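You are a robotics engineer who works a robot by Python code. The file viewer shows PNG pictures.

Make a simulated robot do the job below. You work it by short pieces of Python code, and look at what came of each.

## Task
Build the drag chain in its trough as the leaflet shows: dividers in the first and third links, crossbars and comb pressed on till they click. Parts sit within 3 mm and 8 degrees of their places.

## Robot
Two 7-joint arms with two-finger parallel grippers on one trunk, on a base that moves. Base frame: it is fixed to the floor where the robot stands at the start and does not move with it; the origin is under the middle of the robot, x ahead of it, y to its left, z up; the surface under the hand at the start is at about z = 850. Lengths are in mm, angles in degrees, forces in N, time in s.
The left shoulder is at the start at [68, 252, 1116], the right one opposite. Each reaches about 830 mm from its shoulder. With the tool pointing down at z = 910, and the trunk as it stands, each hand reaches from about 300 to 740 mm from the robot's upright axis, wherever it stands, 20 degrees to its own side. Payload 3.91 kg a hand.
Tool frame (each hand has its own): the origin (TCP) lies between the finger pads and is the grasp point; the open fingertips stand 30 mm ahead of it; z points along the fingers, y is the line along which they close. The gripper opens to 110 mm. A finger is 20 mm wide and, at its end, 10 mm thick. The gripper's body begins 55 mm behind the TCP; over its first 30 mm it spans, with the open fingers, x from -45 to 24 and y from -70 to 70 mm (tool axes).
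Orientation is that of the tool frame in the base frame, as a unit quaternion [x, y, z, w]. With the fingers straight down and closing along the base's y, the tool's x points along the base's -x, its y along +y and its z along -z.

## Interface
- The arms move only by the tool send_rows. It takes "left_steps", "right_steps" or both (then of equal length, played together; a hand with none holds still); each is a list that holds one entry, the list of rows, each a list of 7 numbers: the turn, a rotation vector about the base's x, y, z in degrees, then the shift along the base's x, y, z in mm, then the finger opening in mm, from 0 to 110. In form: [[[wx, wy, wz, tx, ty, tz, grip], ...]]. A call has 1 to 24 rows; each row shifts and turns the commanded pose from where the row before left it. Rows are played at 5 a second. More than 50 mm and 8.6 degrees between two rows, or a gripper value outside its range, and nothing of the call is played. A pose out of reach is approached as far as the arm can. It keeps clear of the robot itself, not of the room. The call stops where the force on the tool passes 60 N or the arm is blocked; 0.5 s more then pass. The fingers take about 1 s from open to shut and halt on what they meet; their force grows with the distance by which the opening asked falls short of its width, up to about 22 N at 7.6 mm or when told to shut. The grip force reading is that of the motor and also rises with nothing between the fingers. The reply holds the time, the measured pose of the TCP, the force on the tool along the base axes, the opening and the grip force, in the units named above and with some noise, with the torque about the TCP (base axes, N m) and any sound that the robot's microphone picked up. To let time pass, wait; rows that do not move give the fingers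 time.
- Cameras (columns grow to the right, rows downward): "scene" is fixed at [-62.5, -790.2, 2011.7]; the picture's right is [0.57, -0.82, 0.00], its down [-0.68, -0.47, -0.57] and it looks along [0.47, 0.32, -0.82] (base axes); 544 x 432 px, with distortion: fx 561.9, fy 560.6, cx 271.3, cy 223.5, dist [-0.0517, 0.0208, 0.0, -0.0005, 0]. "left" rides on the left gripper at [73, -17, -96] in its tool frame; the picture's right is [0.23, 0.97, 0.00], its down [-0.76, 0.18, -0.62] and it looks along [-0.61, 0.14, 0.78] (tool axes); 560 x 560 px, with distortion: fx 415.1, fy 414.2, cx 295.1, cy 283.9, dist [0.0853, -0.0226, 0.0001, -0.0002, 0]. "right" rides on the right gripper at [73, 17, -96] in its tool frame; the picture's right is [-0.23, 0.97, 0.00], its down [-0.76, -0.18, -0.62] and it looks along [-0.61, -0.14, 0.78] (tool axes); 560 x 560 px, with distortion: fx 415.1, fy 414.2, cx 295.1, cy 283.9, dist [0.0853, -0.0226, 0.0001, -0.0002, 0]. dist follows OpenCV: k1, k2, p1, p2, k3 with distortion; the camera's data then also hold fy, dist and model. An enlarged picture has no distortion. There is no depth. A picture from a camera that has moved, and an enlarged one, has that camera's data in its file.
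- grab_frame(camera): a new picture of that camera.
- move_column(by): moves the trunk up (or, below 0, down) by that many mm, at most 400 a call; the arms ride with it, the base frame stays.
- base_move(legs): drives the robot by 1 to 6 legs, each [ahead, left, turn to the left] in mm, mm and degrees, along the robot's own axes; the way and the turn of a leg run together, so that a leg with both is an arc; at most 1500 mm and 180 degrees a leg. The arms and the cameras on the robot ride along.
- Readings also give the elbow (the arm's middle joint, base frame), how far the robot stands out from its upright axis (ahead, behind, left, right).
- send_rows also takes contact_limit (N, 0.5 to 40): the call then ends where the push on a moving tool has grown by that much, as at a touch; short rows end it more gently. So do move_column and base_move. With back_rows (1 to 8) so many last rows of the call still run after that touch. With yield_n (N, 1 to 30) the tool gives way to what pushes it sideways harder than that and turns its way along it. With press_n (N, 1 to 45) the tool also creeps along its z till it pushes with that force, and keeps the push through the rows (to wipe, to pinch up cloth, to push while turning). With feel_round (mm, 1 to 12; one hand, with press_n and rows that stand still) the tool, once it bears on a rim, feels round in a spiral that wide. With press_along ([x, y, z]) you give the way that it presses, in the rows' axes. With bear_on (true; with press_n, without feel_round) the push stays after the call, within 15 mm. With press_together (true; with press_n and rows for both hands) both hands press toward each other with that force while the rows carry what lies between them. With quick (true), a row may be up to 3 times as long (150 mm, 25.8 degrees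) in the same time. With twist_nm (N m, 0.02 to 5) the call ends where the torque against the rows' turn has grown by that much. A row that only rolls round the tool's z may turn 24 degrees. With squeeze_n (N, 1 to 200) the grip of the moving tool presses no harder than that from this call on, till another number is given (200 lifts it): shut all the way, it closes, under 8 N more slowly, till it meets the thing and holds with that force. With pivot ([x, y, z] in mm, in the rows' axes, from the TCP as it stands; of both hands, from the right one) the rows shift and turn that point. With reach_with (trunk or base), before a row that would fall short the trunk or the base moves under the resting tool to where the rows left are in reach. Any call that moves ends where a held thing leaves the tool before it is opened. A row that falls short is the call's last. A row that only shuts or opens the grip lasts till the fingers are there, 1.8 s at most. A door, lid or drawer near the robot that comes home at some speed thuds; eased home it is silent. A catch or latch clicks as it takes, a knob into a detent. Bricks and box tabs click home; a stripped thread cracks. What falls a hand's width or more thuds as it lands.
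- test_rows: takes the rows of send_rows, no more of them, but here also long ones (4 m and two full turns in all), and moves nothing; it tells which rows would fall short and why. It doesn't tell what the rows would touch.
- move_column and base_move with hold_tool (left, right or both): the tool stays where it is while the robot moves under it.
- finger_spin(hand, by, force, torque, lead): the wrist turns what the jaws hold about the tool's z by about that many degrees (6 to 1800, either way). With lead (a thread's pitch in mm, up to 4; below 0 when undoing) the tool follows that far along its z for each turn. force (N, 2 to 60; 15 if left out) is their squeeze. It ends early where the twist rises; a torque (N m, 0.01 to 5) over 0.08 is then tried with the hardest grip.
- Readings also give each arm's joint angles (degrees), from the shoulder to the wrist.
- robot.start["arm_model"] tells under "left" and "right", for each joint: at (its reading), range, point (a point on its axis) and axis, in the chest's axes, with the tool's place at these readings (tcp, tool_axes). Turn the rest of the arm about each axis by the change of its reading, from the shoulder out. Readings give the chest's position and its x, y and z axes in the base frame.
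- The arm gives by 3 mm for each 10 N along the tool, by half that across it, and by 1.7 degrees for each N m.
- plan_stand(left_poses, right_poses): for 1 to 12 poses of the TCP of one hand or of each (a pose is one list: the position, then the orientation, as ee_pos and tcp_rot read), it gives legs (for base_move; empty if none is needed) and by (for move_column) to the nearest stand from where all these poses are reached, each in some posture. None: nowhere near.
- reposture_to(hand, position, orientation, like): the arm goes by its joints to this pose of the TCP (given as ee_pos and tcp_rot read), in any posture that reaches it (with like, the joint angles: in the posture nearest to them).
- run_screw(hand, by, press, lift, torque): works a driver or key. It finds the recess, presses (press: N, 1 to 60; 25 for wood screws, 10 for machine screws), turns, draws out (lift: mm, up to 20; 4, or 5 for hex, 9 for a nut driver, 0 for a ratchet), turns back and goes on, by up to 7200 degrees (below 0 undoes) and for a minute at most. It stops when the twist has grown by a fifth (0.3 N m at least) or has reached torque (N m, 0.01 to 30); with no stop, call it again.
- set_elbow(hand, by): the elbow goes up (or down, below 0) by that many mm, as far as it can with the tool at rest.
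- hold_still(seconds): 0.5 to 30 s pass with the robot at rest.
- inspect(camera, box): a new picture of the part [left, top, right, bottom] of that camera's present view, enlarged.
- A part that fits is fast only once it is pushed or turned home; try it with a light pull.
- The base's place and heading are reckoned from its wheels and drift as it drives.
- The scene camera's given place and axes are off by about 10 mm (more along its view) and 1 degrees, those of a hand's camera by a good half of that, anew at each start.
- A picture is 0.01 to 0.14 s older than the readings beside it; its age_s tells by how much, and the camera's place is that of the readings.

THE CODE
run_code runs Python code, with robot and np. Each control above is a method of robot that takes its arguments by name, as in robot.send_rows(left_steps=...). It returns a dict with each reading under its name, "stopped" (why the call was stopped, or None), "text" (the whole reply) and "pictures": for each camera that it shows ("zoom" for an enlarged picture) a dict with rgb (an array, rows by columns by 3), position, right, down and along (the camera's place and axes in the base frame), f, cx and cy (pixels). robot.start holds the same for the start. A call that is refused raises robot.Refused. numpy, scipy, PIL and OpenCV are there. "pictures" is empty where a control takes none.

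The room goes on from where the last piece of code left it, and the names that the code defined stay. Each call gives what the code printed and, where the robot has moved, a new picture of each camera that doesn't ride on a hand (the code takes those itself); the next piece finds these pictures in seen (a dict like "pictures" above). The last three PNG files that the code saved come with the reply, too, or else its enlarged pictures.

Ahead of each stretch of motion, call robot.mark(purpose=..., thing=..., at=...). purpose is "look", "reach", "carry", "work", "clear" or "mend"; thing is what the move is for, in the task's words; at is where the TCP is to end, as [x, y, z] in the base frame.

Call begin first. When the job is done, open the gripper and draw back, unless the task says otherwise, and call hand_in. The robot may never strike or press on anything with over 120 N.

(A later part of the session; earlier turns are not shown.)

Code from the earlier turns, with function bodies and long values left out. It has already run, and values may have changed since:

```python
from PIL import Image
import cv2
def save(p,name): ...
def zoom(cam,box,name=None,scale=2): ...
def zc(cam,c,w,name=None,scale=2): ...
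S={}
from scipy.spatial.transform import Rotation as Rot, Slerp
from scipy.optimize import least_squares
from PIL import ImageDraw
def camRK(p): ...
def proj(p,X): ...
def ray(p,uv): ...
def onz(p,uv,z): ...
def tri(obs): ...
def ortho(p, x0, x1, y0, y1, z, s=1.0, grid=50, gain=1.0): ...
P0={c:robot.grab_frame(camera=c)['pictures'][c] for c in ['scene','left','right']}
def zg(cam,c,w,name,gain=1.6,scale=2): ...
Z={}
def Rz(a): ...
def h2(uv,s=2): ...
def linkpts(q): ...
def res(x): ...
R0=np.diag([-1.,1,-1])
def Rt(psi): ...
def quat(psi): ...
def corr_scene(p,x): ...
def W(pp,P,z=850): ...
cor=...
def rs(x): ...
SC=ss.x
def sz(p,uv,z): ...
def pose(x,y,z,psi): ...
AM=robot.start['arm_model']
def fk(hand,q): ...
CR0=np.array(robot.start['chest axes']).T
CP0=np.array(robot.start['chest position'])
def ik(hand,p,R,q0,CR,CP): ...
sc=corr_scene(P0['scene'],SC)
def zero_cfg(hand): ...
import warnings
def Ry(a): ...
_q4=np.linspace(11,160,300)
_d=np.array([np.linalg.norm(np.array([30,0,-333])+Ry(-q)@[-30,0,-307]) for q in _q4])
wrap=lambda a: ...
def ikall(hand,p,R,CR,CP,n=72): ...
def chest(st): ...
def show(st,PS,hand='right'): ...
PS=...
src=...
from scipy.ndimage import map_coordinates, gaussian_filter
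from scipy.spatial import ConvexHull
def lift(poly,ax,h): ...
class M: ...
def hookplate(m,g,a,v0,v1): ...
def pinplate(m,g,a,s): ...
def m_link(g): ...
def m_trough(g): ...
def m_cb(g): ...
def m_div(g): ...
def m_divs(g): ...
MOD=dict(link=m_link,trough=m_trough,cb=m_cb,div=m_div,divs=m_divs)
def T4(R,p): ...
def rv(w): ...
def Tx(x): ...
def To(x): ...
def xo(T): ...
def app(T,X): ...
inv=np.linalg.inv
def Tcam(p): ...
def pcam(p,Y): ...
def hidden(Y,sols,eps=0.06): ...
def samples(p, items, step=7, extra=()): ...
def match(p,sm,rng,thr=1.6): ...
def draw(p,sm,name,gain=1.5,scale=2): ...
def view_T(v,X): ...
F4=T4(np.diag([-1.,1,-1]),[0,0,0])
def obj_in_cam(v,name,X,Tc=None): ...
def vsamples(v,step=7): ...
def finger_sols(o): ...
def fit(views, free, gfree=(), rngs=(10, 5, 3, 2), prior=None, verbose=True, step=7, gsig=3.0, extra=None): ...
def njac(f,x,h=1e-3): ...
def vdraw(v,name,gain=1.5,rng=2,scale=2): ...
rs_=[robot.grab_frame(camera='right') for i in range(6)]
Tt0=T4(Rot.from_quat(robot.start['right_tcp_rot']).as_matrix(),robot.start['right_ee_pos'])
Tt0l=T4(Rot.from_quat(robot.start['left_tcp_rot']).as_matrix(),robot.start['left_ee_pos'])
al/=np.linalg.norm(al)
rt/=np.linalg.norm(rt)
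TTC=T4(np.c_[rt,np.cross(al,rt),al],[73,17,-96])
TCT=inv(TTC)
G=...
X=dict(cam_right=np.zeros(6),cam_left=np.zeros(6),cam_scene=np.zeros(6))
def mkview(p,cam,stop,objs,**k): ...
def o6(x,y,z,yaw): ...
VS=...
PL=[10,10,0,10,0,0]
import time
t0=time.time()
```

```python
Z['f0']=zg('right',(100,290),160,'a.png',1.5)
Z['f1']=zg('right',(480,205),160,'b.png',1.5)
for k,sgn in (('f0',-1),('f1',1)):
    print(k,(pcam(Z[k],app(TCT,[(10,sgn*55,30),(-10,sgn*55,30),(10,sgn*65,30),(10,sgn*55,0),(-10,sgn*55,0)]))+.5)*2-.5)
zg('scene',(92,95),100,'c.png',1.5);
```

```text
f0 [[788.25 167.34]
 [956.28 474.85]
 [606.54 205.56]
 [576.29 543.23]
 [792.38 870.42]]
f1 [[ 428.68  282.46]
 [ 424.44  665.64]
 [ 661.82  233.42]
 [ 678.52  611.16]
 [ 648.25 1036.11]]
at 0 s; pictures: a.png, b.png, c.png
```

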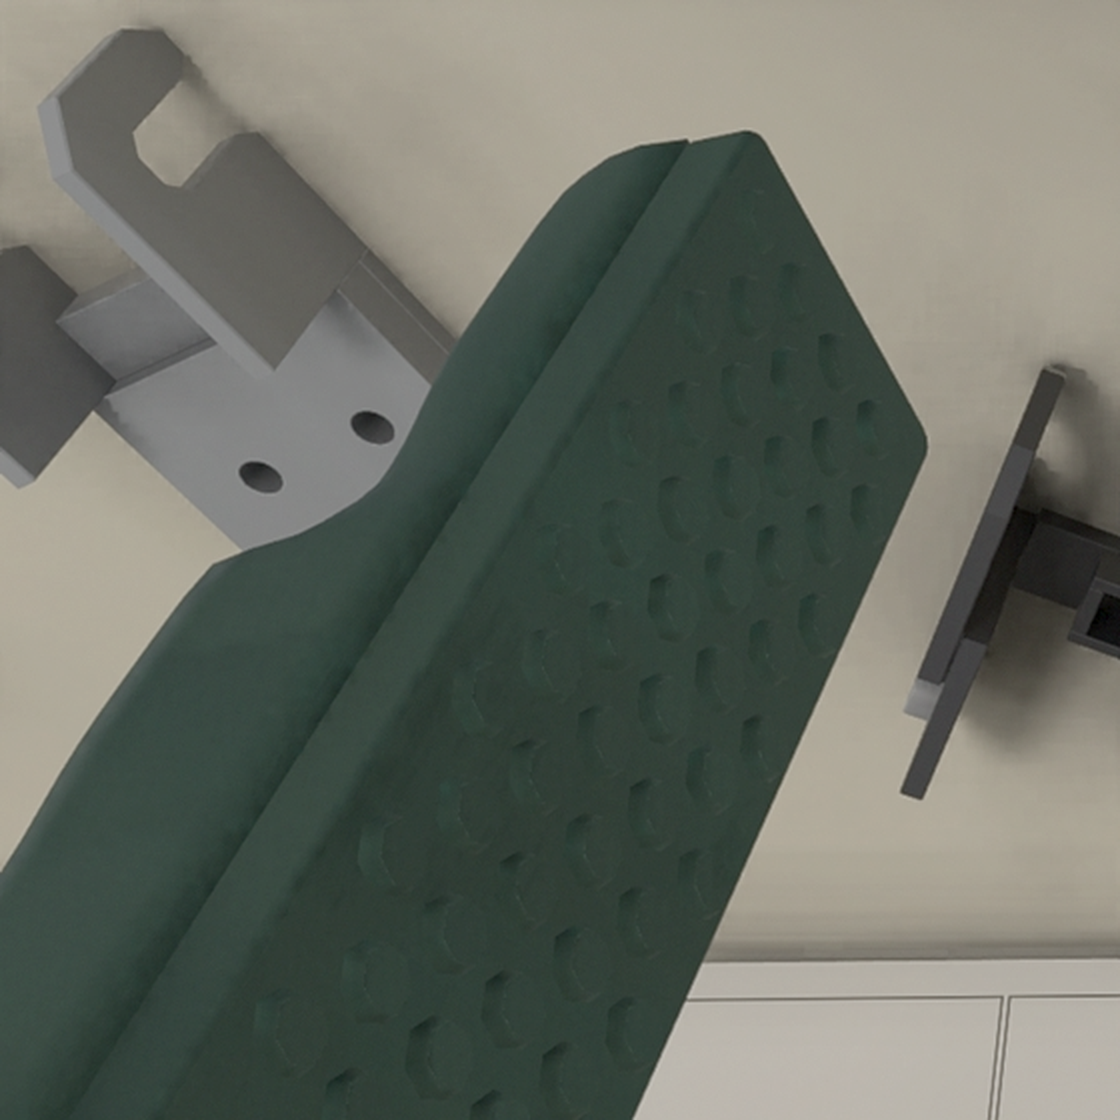

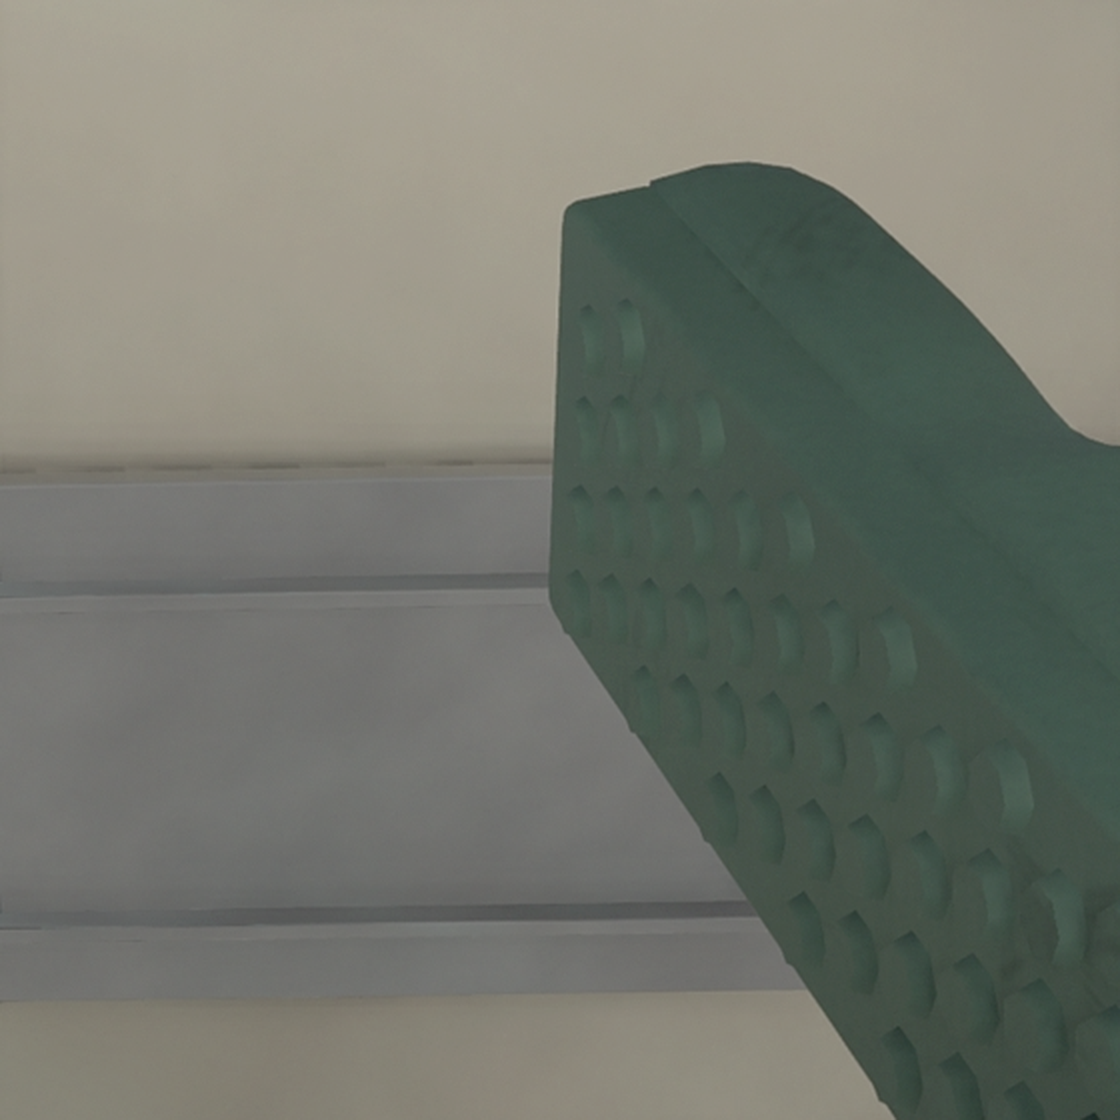

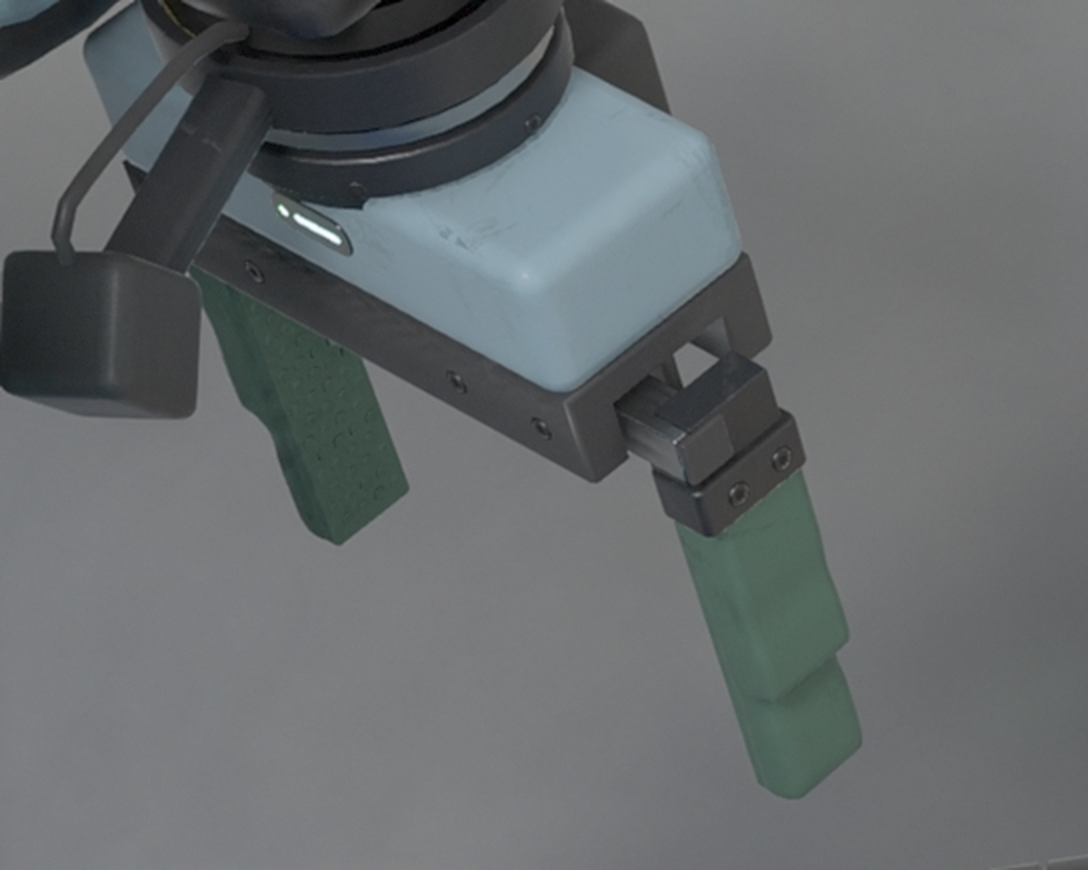

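```python
def rf(x):
    T=inv(Tx(x))@TCT
    return np.r_[(pcam(Z['f0'],app(T,[(10,-55,30),(-10,-55,30)]))-h2([(758,128),(931,443)])).ravel()/2,(pcam(Z['f1'],app(T,[(10,55,30),(-10,55,30)]))-h2([(564,203),(548,605)])).ravel()/2,x[:3]/6,x[3:]/0.6]
s_=least_squares(rf,np.zeros(6)); print(s_.x,s_.fun); X['cam_right']=s_.x.copy()
LOG=[]
def rd(r,show=True):
    global last
    last=r; LOG.append({k:v for k,v in r.items() if k!='pictures'})
    if show:
        T=cur(); 
        print('t',r['t'],'stop',r['stopped'],'pos',r['right_ee_pos'],'ypr',xo(T@F4)[3:].round(2),'F',r['right_wrist_force'],'M',r['right_ft_torque'],'open',r['right_opening'],r['right_grip_force'],'q',np.round(r['right_joint angles']).astype(int),{k:v for k,v in r.items() if k not in robot.start})
    return r
def cur(): return T4(Rot.from_quat(last['right_tcp_rot']).as_matrix(),last['right_ee_pos'])
robot.mark(purpose="reach",thing="first link",at=[727,-217,890])
r=rd(robot.base_move(legs=[[-20,-118,36]])); print(r['text'])
p=robot.grab_frame(camera='right')['pictures']['right']; save(p,'right.png')
print(np.array2string(inv(cur())@Tcam(p),precision=4))
pl=robot.grab_frame(camera='left')['pictures']['left']; save(pl,'left.png')
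```

```text
[-2.55 -0.7   8.94 -0.74  0.22  0.07] [-0.76 -1.53  1.51  1.56  0.11 -1.43 -0.74  1.66 -0.43 -0.12  1.49 -1.23  0.37  0.11]
t 2.2 stop None pos [442.9, -186.0, 1148.0] ypr [35.89  0.    0.  ] F [-0.2, -1.0, -0.3] M [0.05, 0.0, -0.01] open 110.0 0.0 q [ 33 126  28 129 137 -89  46] {}
t: 2.2
left_ee_pos: [383.4, 109.6, 1205.4]
left_tcp_rot: [-0.308, 0.951, 0.0, 0.0]
left_wrist_force: [0.7, -1.3, -0.6]
left_ft_torque: [0.03, 0.0, 0.03]
left_opening: 110.1
left_grip_force: 0.1
left_joint angles: [143.9, 3.2, -72.2, 77.0, 112.2, -112.8, 82.3]
left_elbow: [170.9, 294.6, 1267.1]
right_ee_pos: [442.9, -186.0, 1148.0]
right_tcp_rot: [-0.308, 0.951, 0.0, 0.0]
right_wrist_force: [-0.2, -1.0, -0.3]
right_ft_torque: [0.05, 0.0, -0.01]
right_opening: 110.0
right_grip_force: 0.0
right_joint angles: [33.0, 125.5, 27.9, 129.3, 137.0, -88.9, 46.5]
right_elbow: [382.5, -488.6, 1321.1]
trunk travel left (down, up): [-380.0, 134.0]
robot x, y, heading: [17.5, -116.1, 36.1]
stands out: [478.0, 298.0, 317.0, 595.0]
chest position: [58.9, -88.6, 1125.2]
chest axes: [[0.7115, 0.5151, -0.478], [-0.5865, 0.81, -0.0002], [0.3871, 0.2805, 0.8784]]
[[ -0.226   -0.7609  -0.6082  72.9675]
 [  0.9741  -0.1763  -0.1414  17.3761]
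 [  0.0004  -0.6244   0.7811 -96.5   ]
 [  0.       0.       0.       1.    ]]
at 2 s; pictures: scene, right.png, left.png
```

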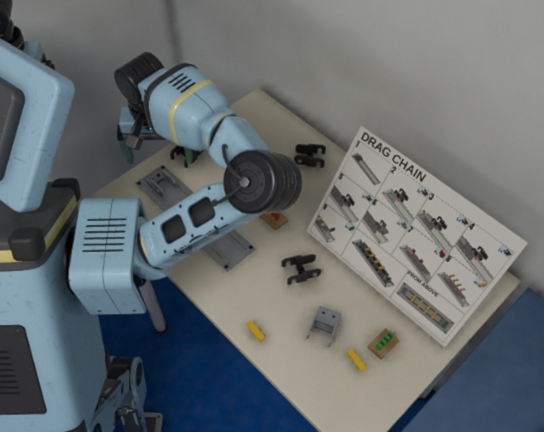

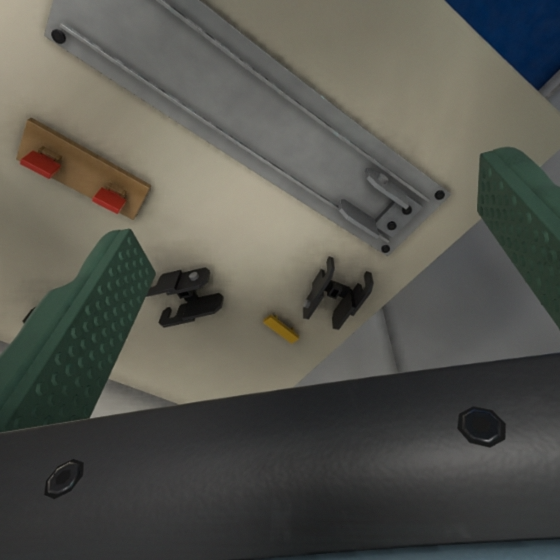

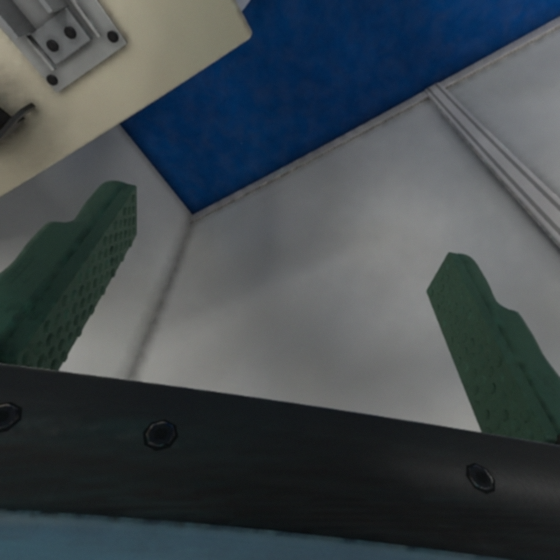

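```python
def m_fing(g,o):
    m=M()
    for s in (-1,1):
        y=s*(o/2+g['fy']); w=g['fw']; z=-30
        m.seg.append(np.array([[(-w+1.5,y,z),(w-1.5,y,z)],[(w,y,z+1.5),(w,y,20)],[(-w,y+s*1,z),(-w,y+s*3.5,z)]]))
    return m.done()
G.update(fy=0.1,fw=9.8)
def fingview(p,o):
    k='fing%.1f'%o; MOD[k]=lambda g,o=o:m_fing(g,o); return mkview(p,'right','_',[('h_f',k)])
X['h_f']=np.zeros(6)
G.update(tu0=-48.7,tu1=312,ru0=-34.7,ru1=301,ba=-5.2,so=9.7,bsu=-20.6,bu0=-32,bu1=-5,tw=45,H=34,c=7.7,hz=0.1)
X['T']=o6(537,-56.4,853,-102.3)
STOPS={}
def newstop():
    n='s%d'%(len(STOPS)+1); p=robot.grab_frame(camera='right')['pictures']['right']
    STOPS[n]=dict(p=p,Tt=cur(),r=LOG[-1]); X[n]=np.zeros(6); return n
def fullview(st,objs): return mkview(STOPS[st]['p'],'right',st,objs,open=STOPS[st]['r']['right_opening'])
def zview(st,objs,name=None,pts=None,pad=1.15,minw=94):
    v=fullview(st,objs); name=name or objs[0][0]
    if pts is None: pts=MOD[dict(objs)[name]](G).seg.reshape(-1,3)
    uv=np.clip(pcam(v['p'],app(obj_in_cam(v,name,X),pts)),0,559); lo,hi=uv.min(0),uv.max(0)
    w=int(min(max((hi-lo).max()*pad+10,minw),560)); c=np.clip((lo+hi)/2-w/2,0,560-w).astype(int)
    z=zoom('right',[c[0],c[1],c[0]+w,c[1]+w]); return mkview(z,'right',st,objs,open=v['open'])
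def boxpts(u0,u1,v0,v1,z0,z1): return np.array([(u,v,z) for u in (u0,u1) for v in (v0,v1) for z in (z0,z1)],float)
s1=newstop()
X['d1']=o6(626.2,-300.2,865,-102);X['d2']=o6(613.1,-359.7,865,-102); X['cb1']=o6(736.9,-88,856,-24)
V1=[zview(s1,[('T','trough')],pts=boxpts(-50,45,-46,46,0,34),pad=1.05),zview(s1,[('A','link')]),zview(s1,[('B','link')]),zview(s1,[('T','trough')],pts=boxpts(230,315,-46,46,0,5),pad=1.0),
    zview(s1,[('d1','divs'),('d2','divs')],pts=boxpts(-30,90,-20,20,-15,21)),zview(s1,[('cb1','cb')])]
VF=[fingview(Z['f0'],110),fingview(Z['f1'],110)]
fit(VF,{'cam_right':[6,6,6,.6,.6,.6]},['fy','fw'],prior={'cam_right':np.zeros(6)},gsig=0.3)
FR=[10,10,10,10,0,0]
fit(V1[1:3],{'A':PL,'B':PL},rngs=(40,25,15,8,4,2))
fit([V1[0],V1[3]],{'T':PL},rngs=(30,20,10,6))
vdraw(V1[0],'a.png');vdraw(V1[1],'b.png');vdraw(V1[3],'c.png');
```

```text
views [(77, 0.02), (74, 0.08)]
cam_right [-0.78  1.02  8.91 -0.05 -0.4  -0.12] sd [0.26 0.3  0.73 0.12 0.1  0.03]
{'fy': (0.2, 0.29), 'fw': (9.6, 0.07)}
views [(541, 0.53), (446, 0.64)]
A [653.34 -51.25 850.    -2.14   0.     0.  ] sd [0.05 0.03 0.06]
B [ 723.59 -214.44  850.    128.91    0.      0.  ] sd [0.07 0.05 0.09]
views [(719, 1.0), (223, 0.98)]
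T [ 533.01  -54.72  853.   -101.9     0.      0.  ] sd [0.04 0.09 0.01]
at 2 s; pictures: a.png, b.png, c.png
```

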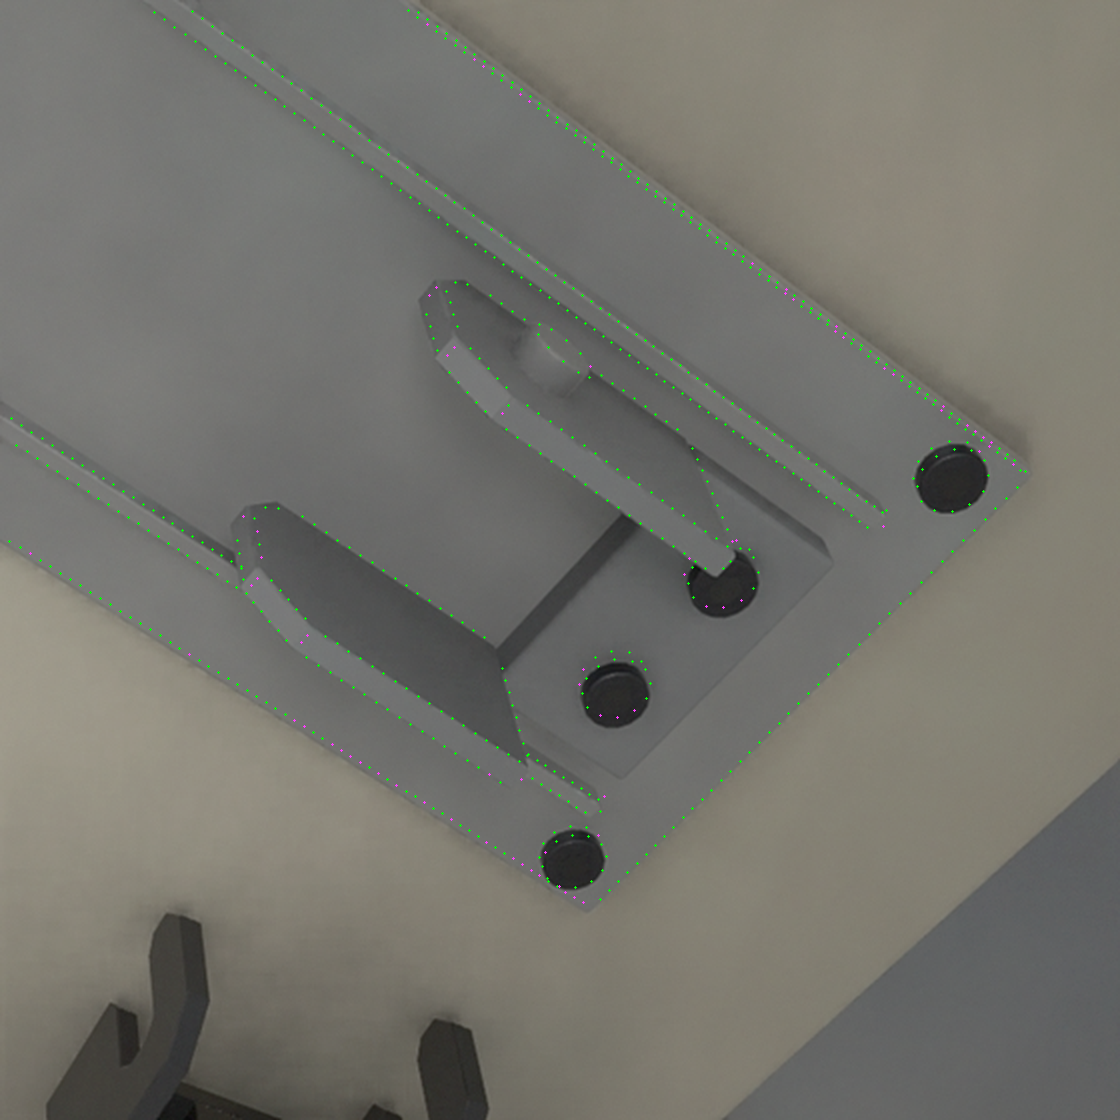

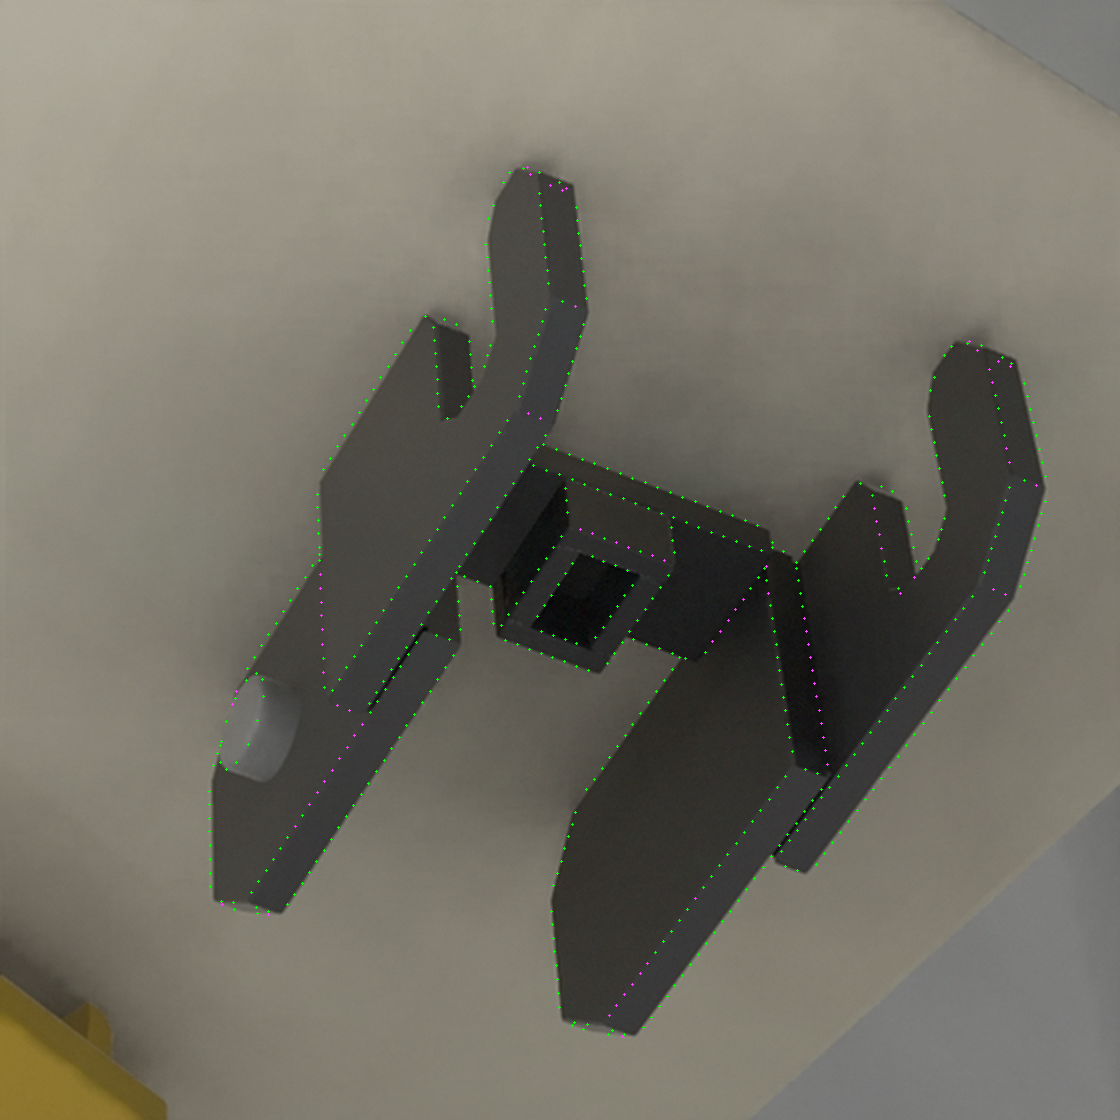

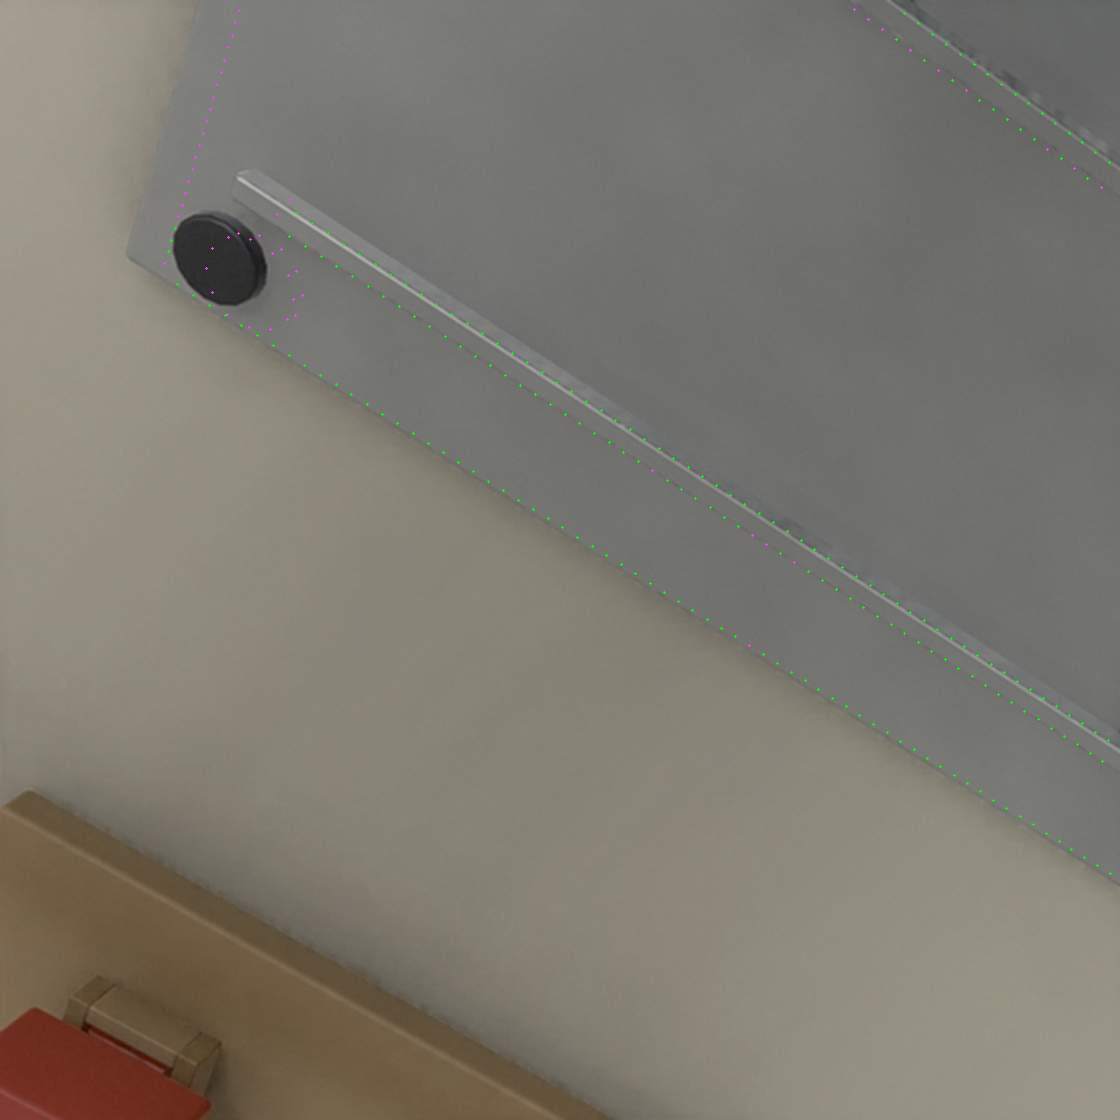

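```python
S['tr0']=zc('scene',(165,190),90)
def est():
    p=robot.grab_frame(camera='right')['pictures']['right']; return Tcam(p)@TCT
def bez(P,t):
    P=[np.array(a,float) for a in P]
    while len(P)>1: P=[a*(1-t)+b*t for a,b in zip(P[:-1],P[1:])]
    return P[0]
GRIP=110
def plan(T0,p1,R1,grip=None,via=(),vmax=44,wmax=8.0,rot=(0,1),gspan=(0,0.8),nmin=2,g0=None):
    g0=GRIP if g0 is None else g0; grip=g0 if grip is None else grip
    P=[T0[:3,3]]+list(via)+[p1]; tt=np.linspace(0,1,400); C=np.array([bez(P,t) for t in tt])
    sl=np.r_[0,np.cumsum(np.linalg.norm(np.diff(C,axis=0),axis=1))]; fr=sl/sl[-1] if sl[-1]>1e-6 else tt
    w=np.degrees(Rot.from_matrix(R1@T0[:3,:3].T).as_rotvec()) if np.ndim(R1)==2 else np.array(R1,float)
    a=np.clip((fr-rot[0])/(rot[1]-rot[0]),0,1)
    cost=np.r_[0,np.cumsum(np.maximum(np.diff(sl)/vmax,np.diff(a)*np.linalg.norm(w)/wmax)+1e-9)]
    for n in range(nmin,80):
        sp=np.minimum(1,np.minimum(np.arange(n)+1,n-np.arange(n))/2.6)
        if cost[-1]*sp.max()/sp.sum()<=1 and cost[-1]*sp[0]/sp.sum()<=0.45: break
    k=np.r_[0,np.cumsum(sp)]/sp.sum()*cost[-1]
    Pk=np.stack([np.interp(k,cost,C[:,i]) for i in range(3)],1); ak=np.interp(k,cost,a); fk_=np.interp(k,cost,fr)
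    gk=g0+(grip-g0)*np.clip((fk_-gspan[0])/(gspan[1]-gspan[0]),0,1)
    return [[*(w*(ak[i+1]-ak[i])).round(4).tolist(),*(Pk[i+1]-Pk[i]).round(3).tolist(),round(float(gk[i+1]),2)] for i in range(n)]
def send(rows,show=True,**k):
    global GRIP
    for i in range(0,len(rows),24):
        r=robot.send_rows(right_steps=[rows[i:i+24]],**k); rd(r,show); GRIP=rows[i:i+24][-1][6]
        if r['stopped']: break
    return r
def test(rows):
    if len(rows)>24:
        a=np.array(rows+[[0]*6+[rows[-1][6]]]*(len(rows)%2)); b=a[0::2]+a[1::2]; b[:,6]=a[1::2,6]; rows=b.tolist()
    r=robot.test_rows(right_steps=[rows]); print(len(rows),r['text']); return r
gp=app(To(X['B']),[-4,0,40]); psi=X['B'][3]-180
T0=est(); rows=plan(T0,gp+[0,0,60],Rt(psi),76,via=[gp+[0,0,150]])
r=test(rows+[[0,0,0,0,0,-60,76]]); print({k:v for k,v in r.items() if k!='pictures'})
```

```text
14 every row is in reach
{'stopped': None, 'text': 'every row is in reach', 'every row is in reach': ''}
at 2 s; pictures: scene, 076_zoom.png
```

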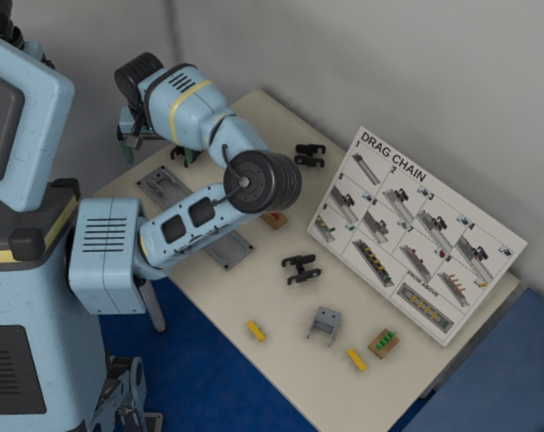

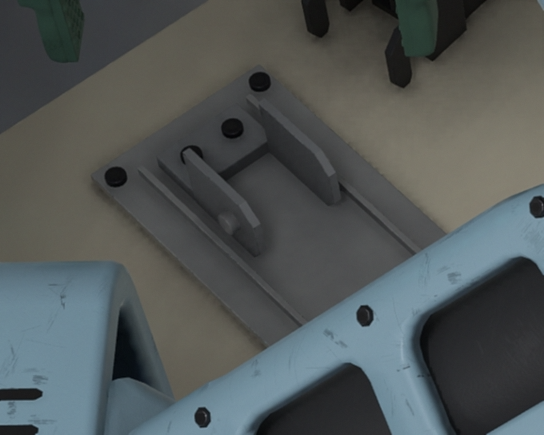

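```python
c_,v_=ray(sc,[(361,126)]); bl=onz(sc,[(307,232)],850); n_=Rz(-12)@[0,1,0]; print('leaflet',bl,c_+v_[0]*((bl-c_)@n_)/(v_[0]@n_))
robot.mark(purpose="reach",thing="first link",at=gp.tolist())
send(rows); print('goal',gp+[0,0,60],psi,'est',xo(est()@F4))
s2=newstop()
v=fullview(s2,[('B','link'),('C','link')]); vdraw(v,'a.png',1.3);
```

```text
leaflet [ 624.9  -447.97  850.  ] [ 767.39 -478.26 1118.62]
t 5.2 stop None pos [726.5, -218.9, 948.5] ypr [-50.93   0.1    0.05] F [-0.4, -0.1, 0.5] M [-0.01, 0.01, -0.04] open 76.0 0.0 q [-12 131  12  86 128 -62  92] {"right joints allow a turn about the tool's z of": [90.0, -270.0]}
goal [ 726.1  -217.56  950.  ] -51.09225904339462 est [ 727.11 -217.25  949.37  -51.02    0.09   -0.08]
at 5 s; pictures: scene, a.png
```

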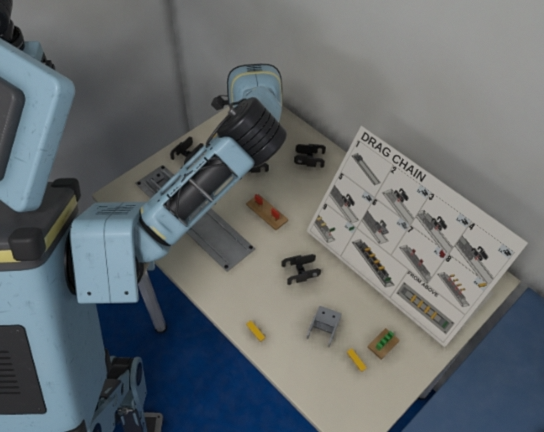

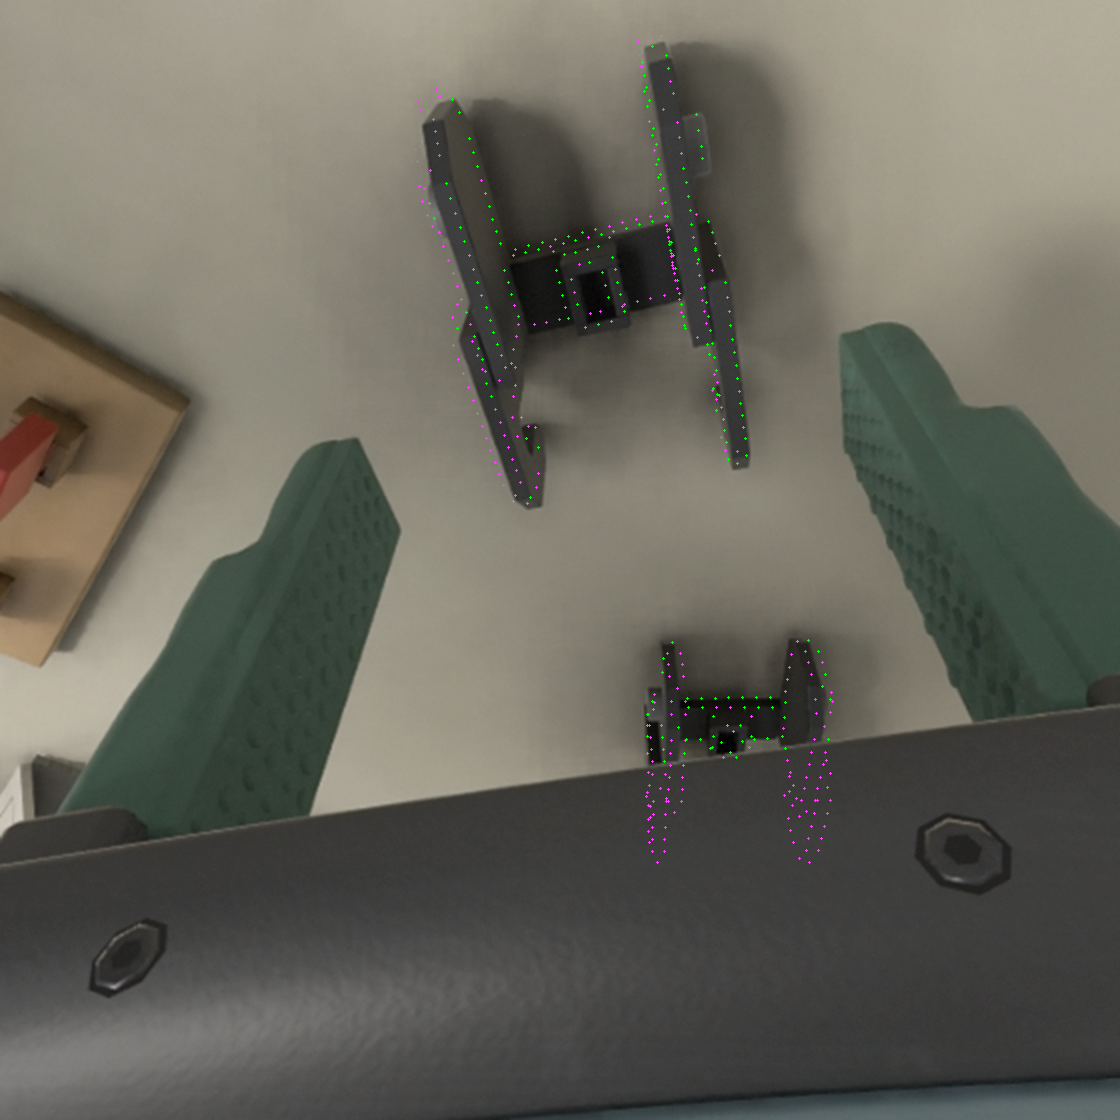

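```python
def finger_sols(o):
    m=M()
    for s in (-1,1):
        m.box(-11,11,s*(o/2-0.8),s*(o/2+11.5),-10,31,edges=False); m.box(-12,12,s*(o/2-0.8),s*(o/2+17),-60,10,edges=False)
    m.box(-45,25,-75,75,-80,-54,edges=False)
    return m.sol
def fingzooms(o):
    out=[]
    for sg in (-1,1):
        uv=pcam(P0['right'],app(inv(Tx(X['cam_right']))@TCT,[(0,sg*o/2,12)]))[0]; c=np.clip(uv,80,480)
        out.append(fingview(zc('right',c,160),o))
    return out
VF+=fingzooms(76.0)
V2=[zview(s2,[('B','link')]),zview(s2,[('C','link')])]
fit(V2,{'B':FR,'C':FR},rngs=(20,10,5,2))
fit(VF,{'cam_right':[6,6,6,.6,.6,.6]},['fy','fw'],prior={'cam_right':np.zeros(6)},gsig=0.3)
SG=[.5,.5,.5,.1,.1,.1]; CAM=[6,6,6,.6,.6,.6]
ZP={k:np.zeros(6) for k in ['cam_right','cam_left','cam_scene','base0']+['s%d'%i for i in range(300)]}
LK='L a w0 w1 w2 w4 H c p pr sw st sc sb hc fb fh su sv sh hu hv'.split()
X['B2']=X['B'].copy(); vb2=dict(V2[0],objs=[('B2','link')])
F6=[10,10,10,10,3,3]
fit([V1[1],V1[2],vb2],{'A':F6,'B':F6,'B2':F6},rngs=(15,8,4,2))
fit([V1[1],V1[2],vb2],{'A':F6,'B':F6,'B2':F6},LK,rngs=(3,2,2),gsig=1)
vdraw(vb2,'a.png');
```

```text
views [(0, None), (115, 0.48)]
B [ 723.59 -214.44  850.    128.91    0.      0.  ] sd [10. 10. 10. 10.]
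C [ 833.33 -331.32  847.48  119.08    0.      0.  ] sd [0.25 0.28 0.33 0.22]
views [(76, 0.11), (75, 0.09), (71, 0.16), (70, 0.18)]
cam_right [-0.68  1.15  7.65 -0.07 -0.44 -0.11] sd [0.15 0.22 0.18 0.1  0.06 0.03]
{'fy': (0.71, 0.06), 'fw': (9.68, 0.04)}
views [(533, 0.3), (439, 0.28), (0, None)]
A [654.95 -50.46 848.46  -2.22   0.18  -0.21] sd [0.26 0.16 0.34 0.07 0.1  0.21]
B [ 726.63 -214.79  847.64  128.65   -0.37    0.27] sd [0.47 0.06 0.48 0.1  0.11 0.2 ]
B2 [ 723.59 -214.44  850.    128.91    0.      0.  ] sd [10. 10. 10. 10.  3.  3.]
views [(538, 0.14), (441, 0.16), (0, None)]
A [655.17 -50.32 848.25  -2.04   0.19   0.14] sd [0.46 0.29 0.71 0.1  0.15 0.26]
B [ 726.66 -214.77  847.67  128.89   -0.34   -0.03] sd [0.91 0.07 1.05 0.14 0.18 0.22]
B2 [ 723.59 -214.44  850.    128.91    0.      0.  ] sd [10. 10. 10. 10.  3.  3.]
{'L': (41.2, 0.15), 'a': (6.1, 0.12), 'w0': (18.12, 0.06), 'w1': (22.14, 0.05), 'w2': (22.65, 0.06), 'w4': (26.33, 0.15), 'H': (33.9, 0.21), 'c': (7.66, 0.17), 'p': (25.23, 0.12), 'pr': (5.13, 0.16), 'sw': (5.78, 0.1), 'st': (22.77, 0.31), 'sc': (3.01, 0.46), 'sb': (3.16, 0.36), 'hc': (3.29, 0.31), 'fb': (8.14, 0.11), 'fh': (3.81, 0.31), 'su': (7.97, 0.14), 'sv': (5.96, 0.11), 'sh': (11.82, 0.18), 'hu': (5.43, 0.16), 'hv': (3.42, 0.14)}
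at 6 s; pictures: a.png
```

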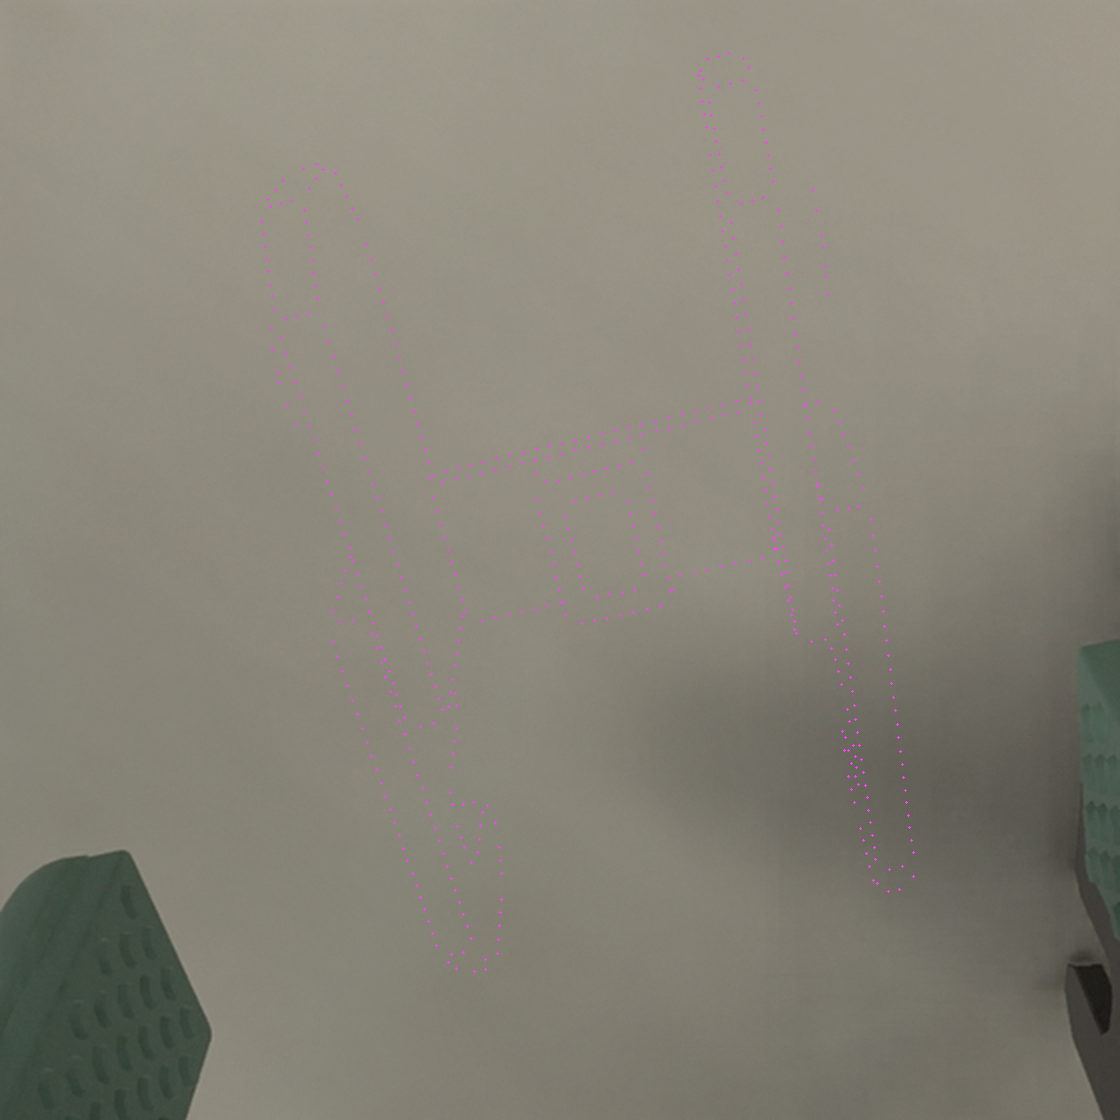

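```python
p=robot.grab_frame(camera='right')['pictures']['right']; Image.fromarray(p['rgb']).resize((1120,1120),Image.LANCZOS).save('a.png'); print(xo(Tcam(p)@TCT@F4))
ps_=robot.grab_frame(camera='scene')['pictures']['scene']; Image.fromarray(ps_['rgb']).resize((1088,864),Image.LANCZOS).save('b.png')
```

```text
[ 725.85 -219.08  949.57  -50.92    0.11   -0.08]
at 6 s; pictures: a.png, b.png
```

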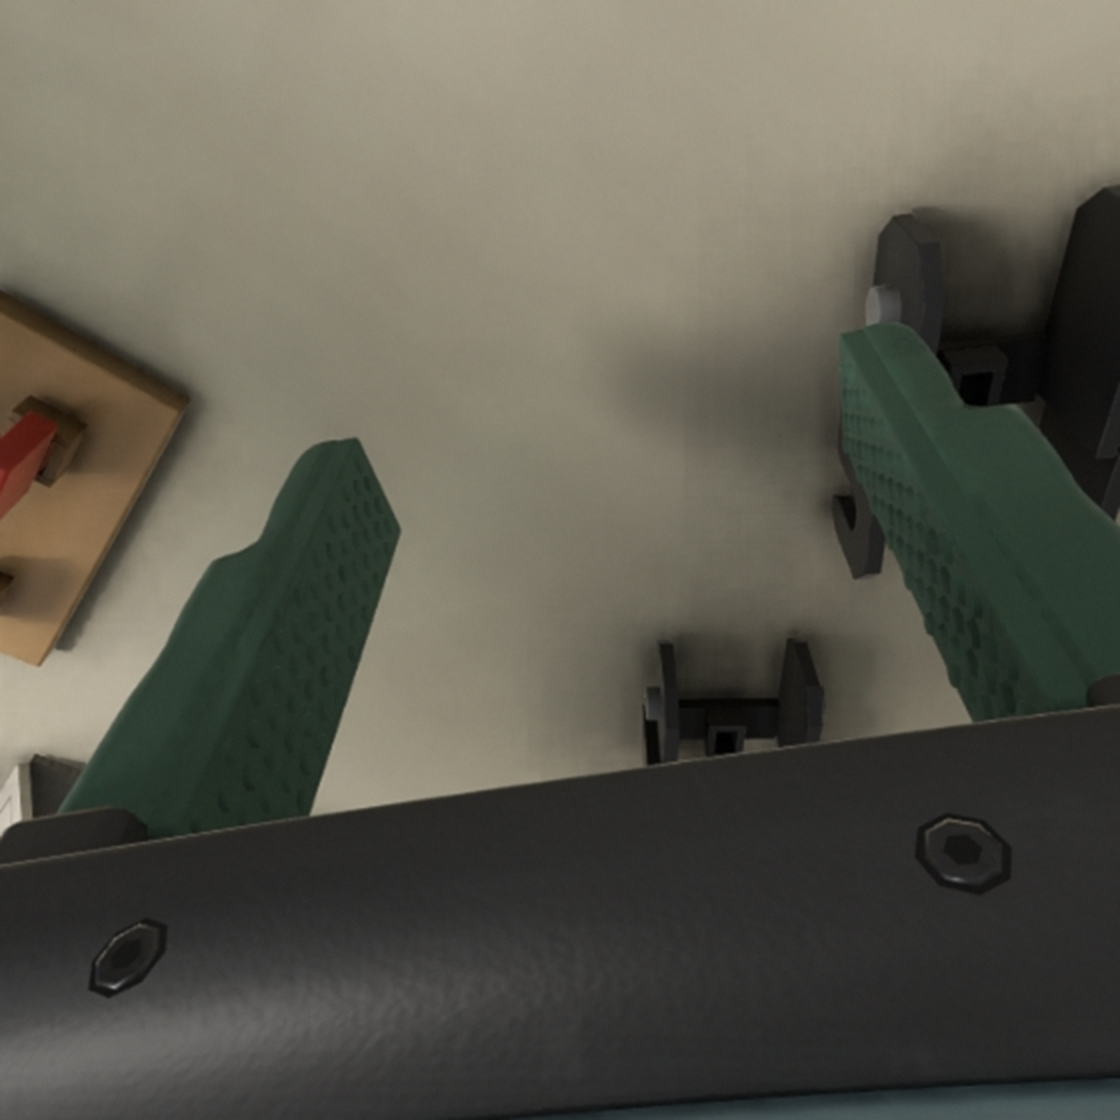

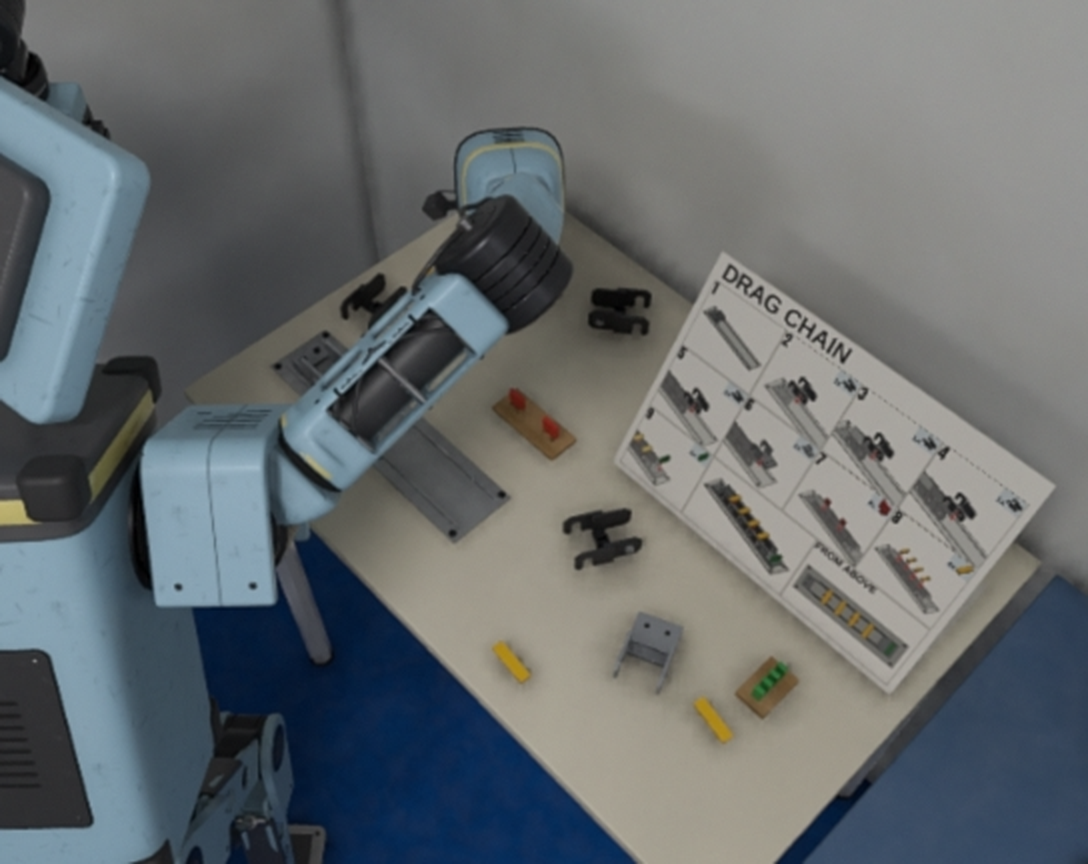

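```python
def vpic(v):
    T=view_T(v,X); q=dict(v['p']); q.update(position=T[:3,3],right=T[:3,0],down=T[:3,1],along=T[:3,2]); return q
vB=fullview(s2,[('B2','link')])
fit([vB],{'B2':F6},rngs=(10,5,3,2),step=4)
s3=newstop()
v=fullview(s3,[('Bn','link')])
c_=onz(vpic(v),h2([(978,386)]),X['B2'][2]+12); print(c_)
X['Bn']=o6(c_[0],c_[1],X['B2'][2],128)
vz=zview(s3,[('Bn','link')])
fit([v],{'Bn':PL},rngs=(20,10,5,3),step=4)
fit([vz],{'Bn':FR},rngs=(10,5,3,2),step=5)
vdraw(vz,'a.png');
```

```text
views [(466, 0.25)]
B2 [ 725.58 -215.39  849.23  128.79   -0.1     0.04] sd [0.13 0.18 0.34 0.12 0.27 0.44]
[ 812.76 -198.45  861.23]
views [(116, 0.28)]
Bn [ 813.26 -200.55  849.23  122.19    0.      0.  ] sd [0.18 0.21 0.24]
views [(246, 0.47)]
Bn [ 813.53 -200.7   849.13  122.23    0.      0.  ] sd [0.14 0.08 0.21 0.08]
at 6 s; pictures: a.png
```

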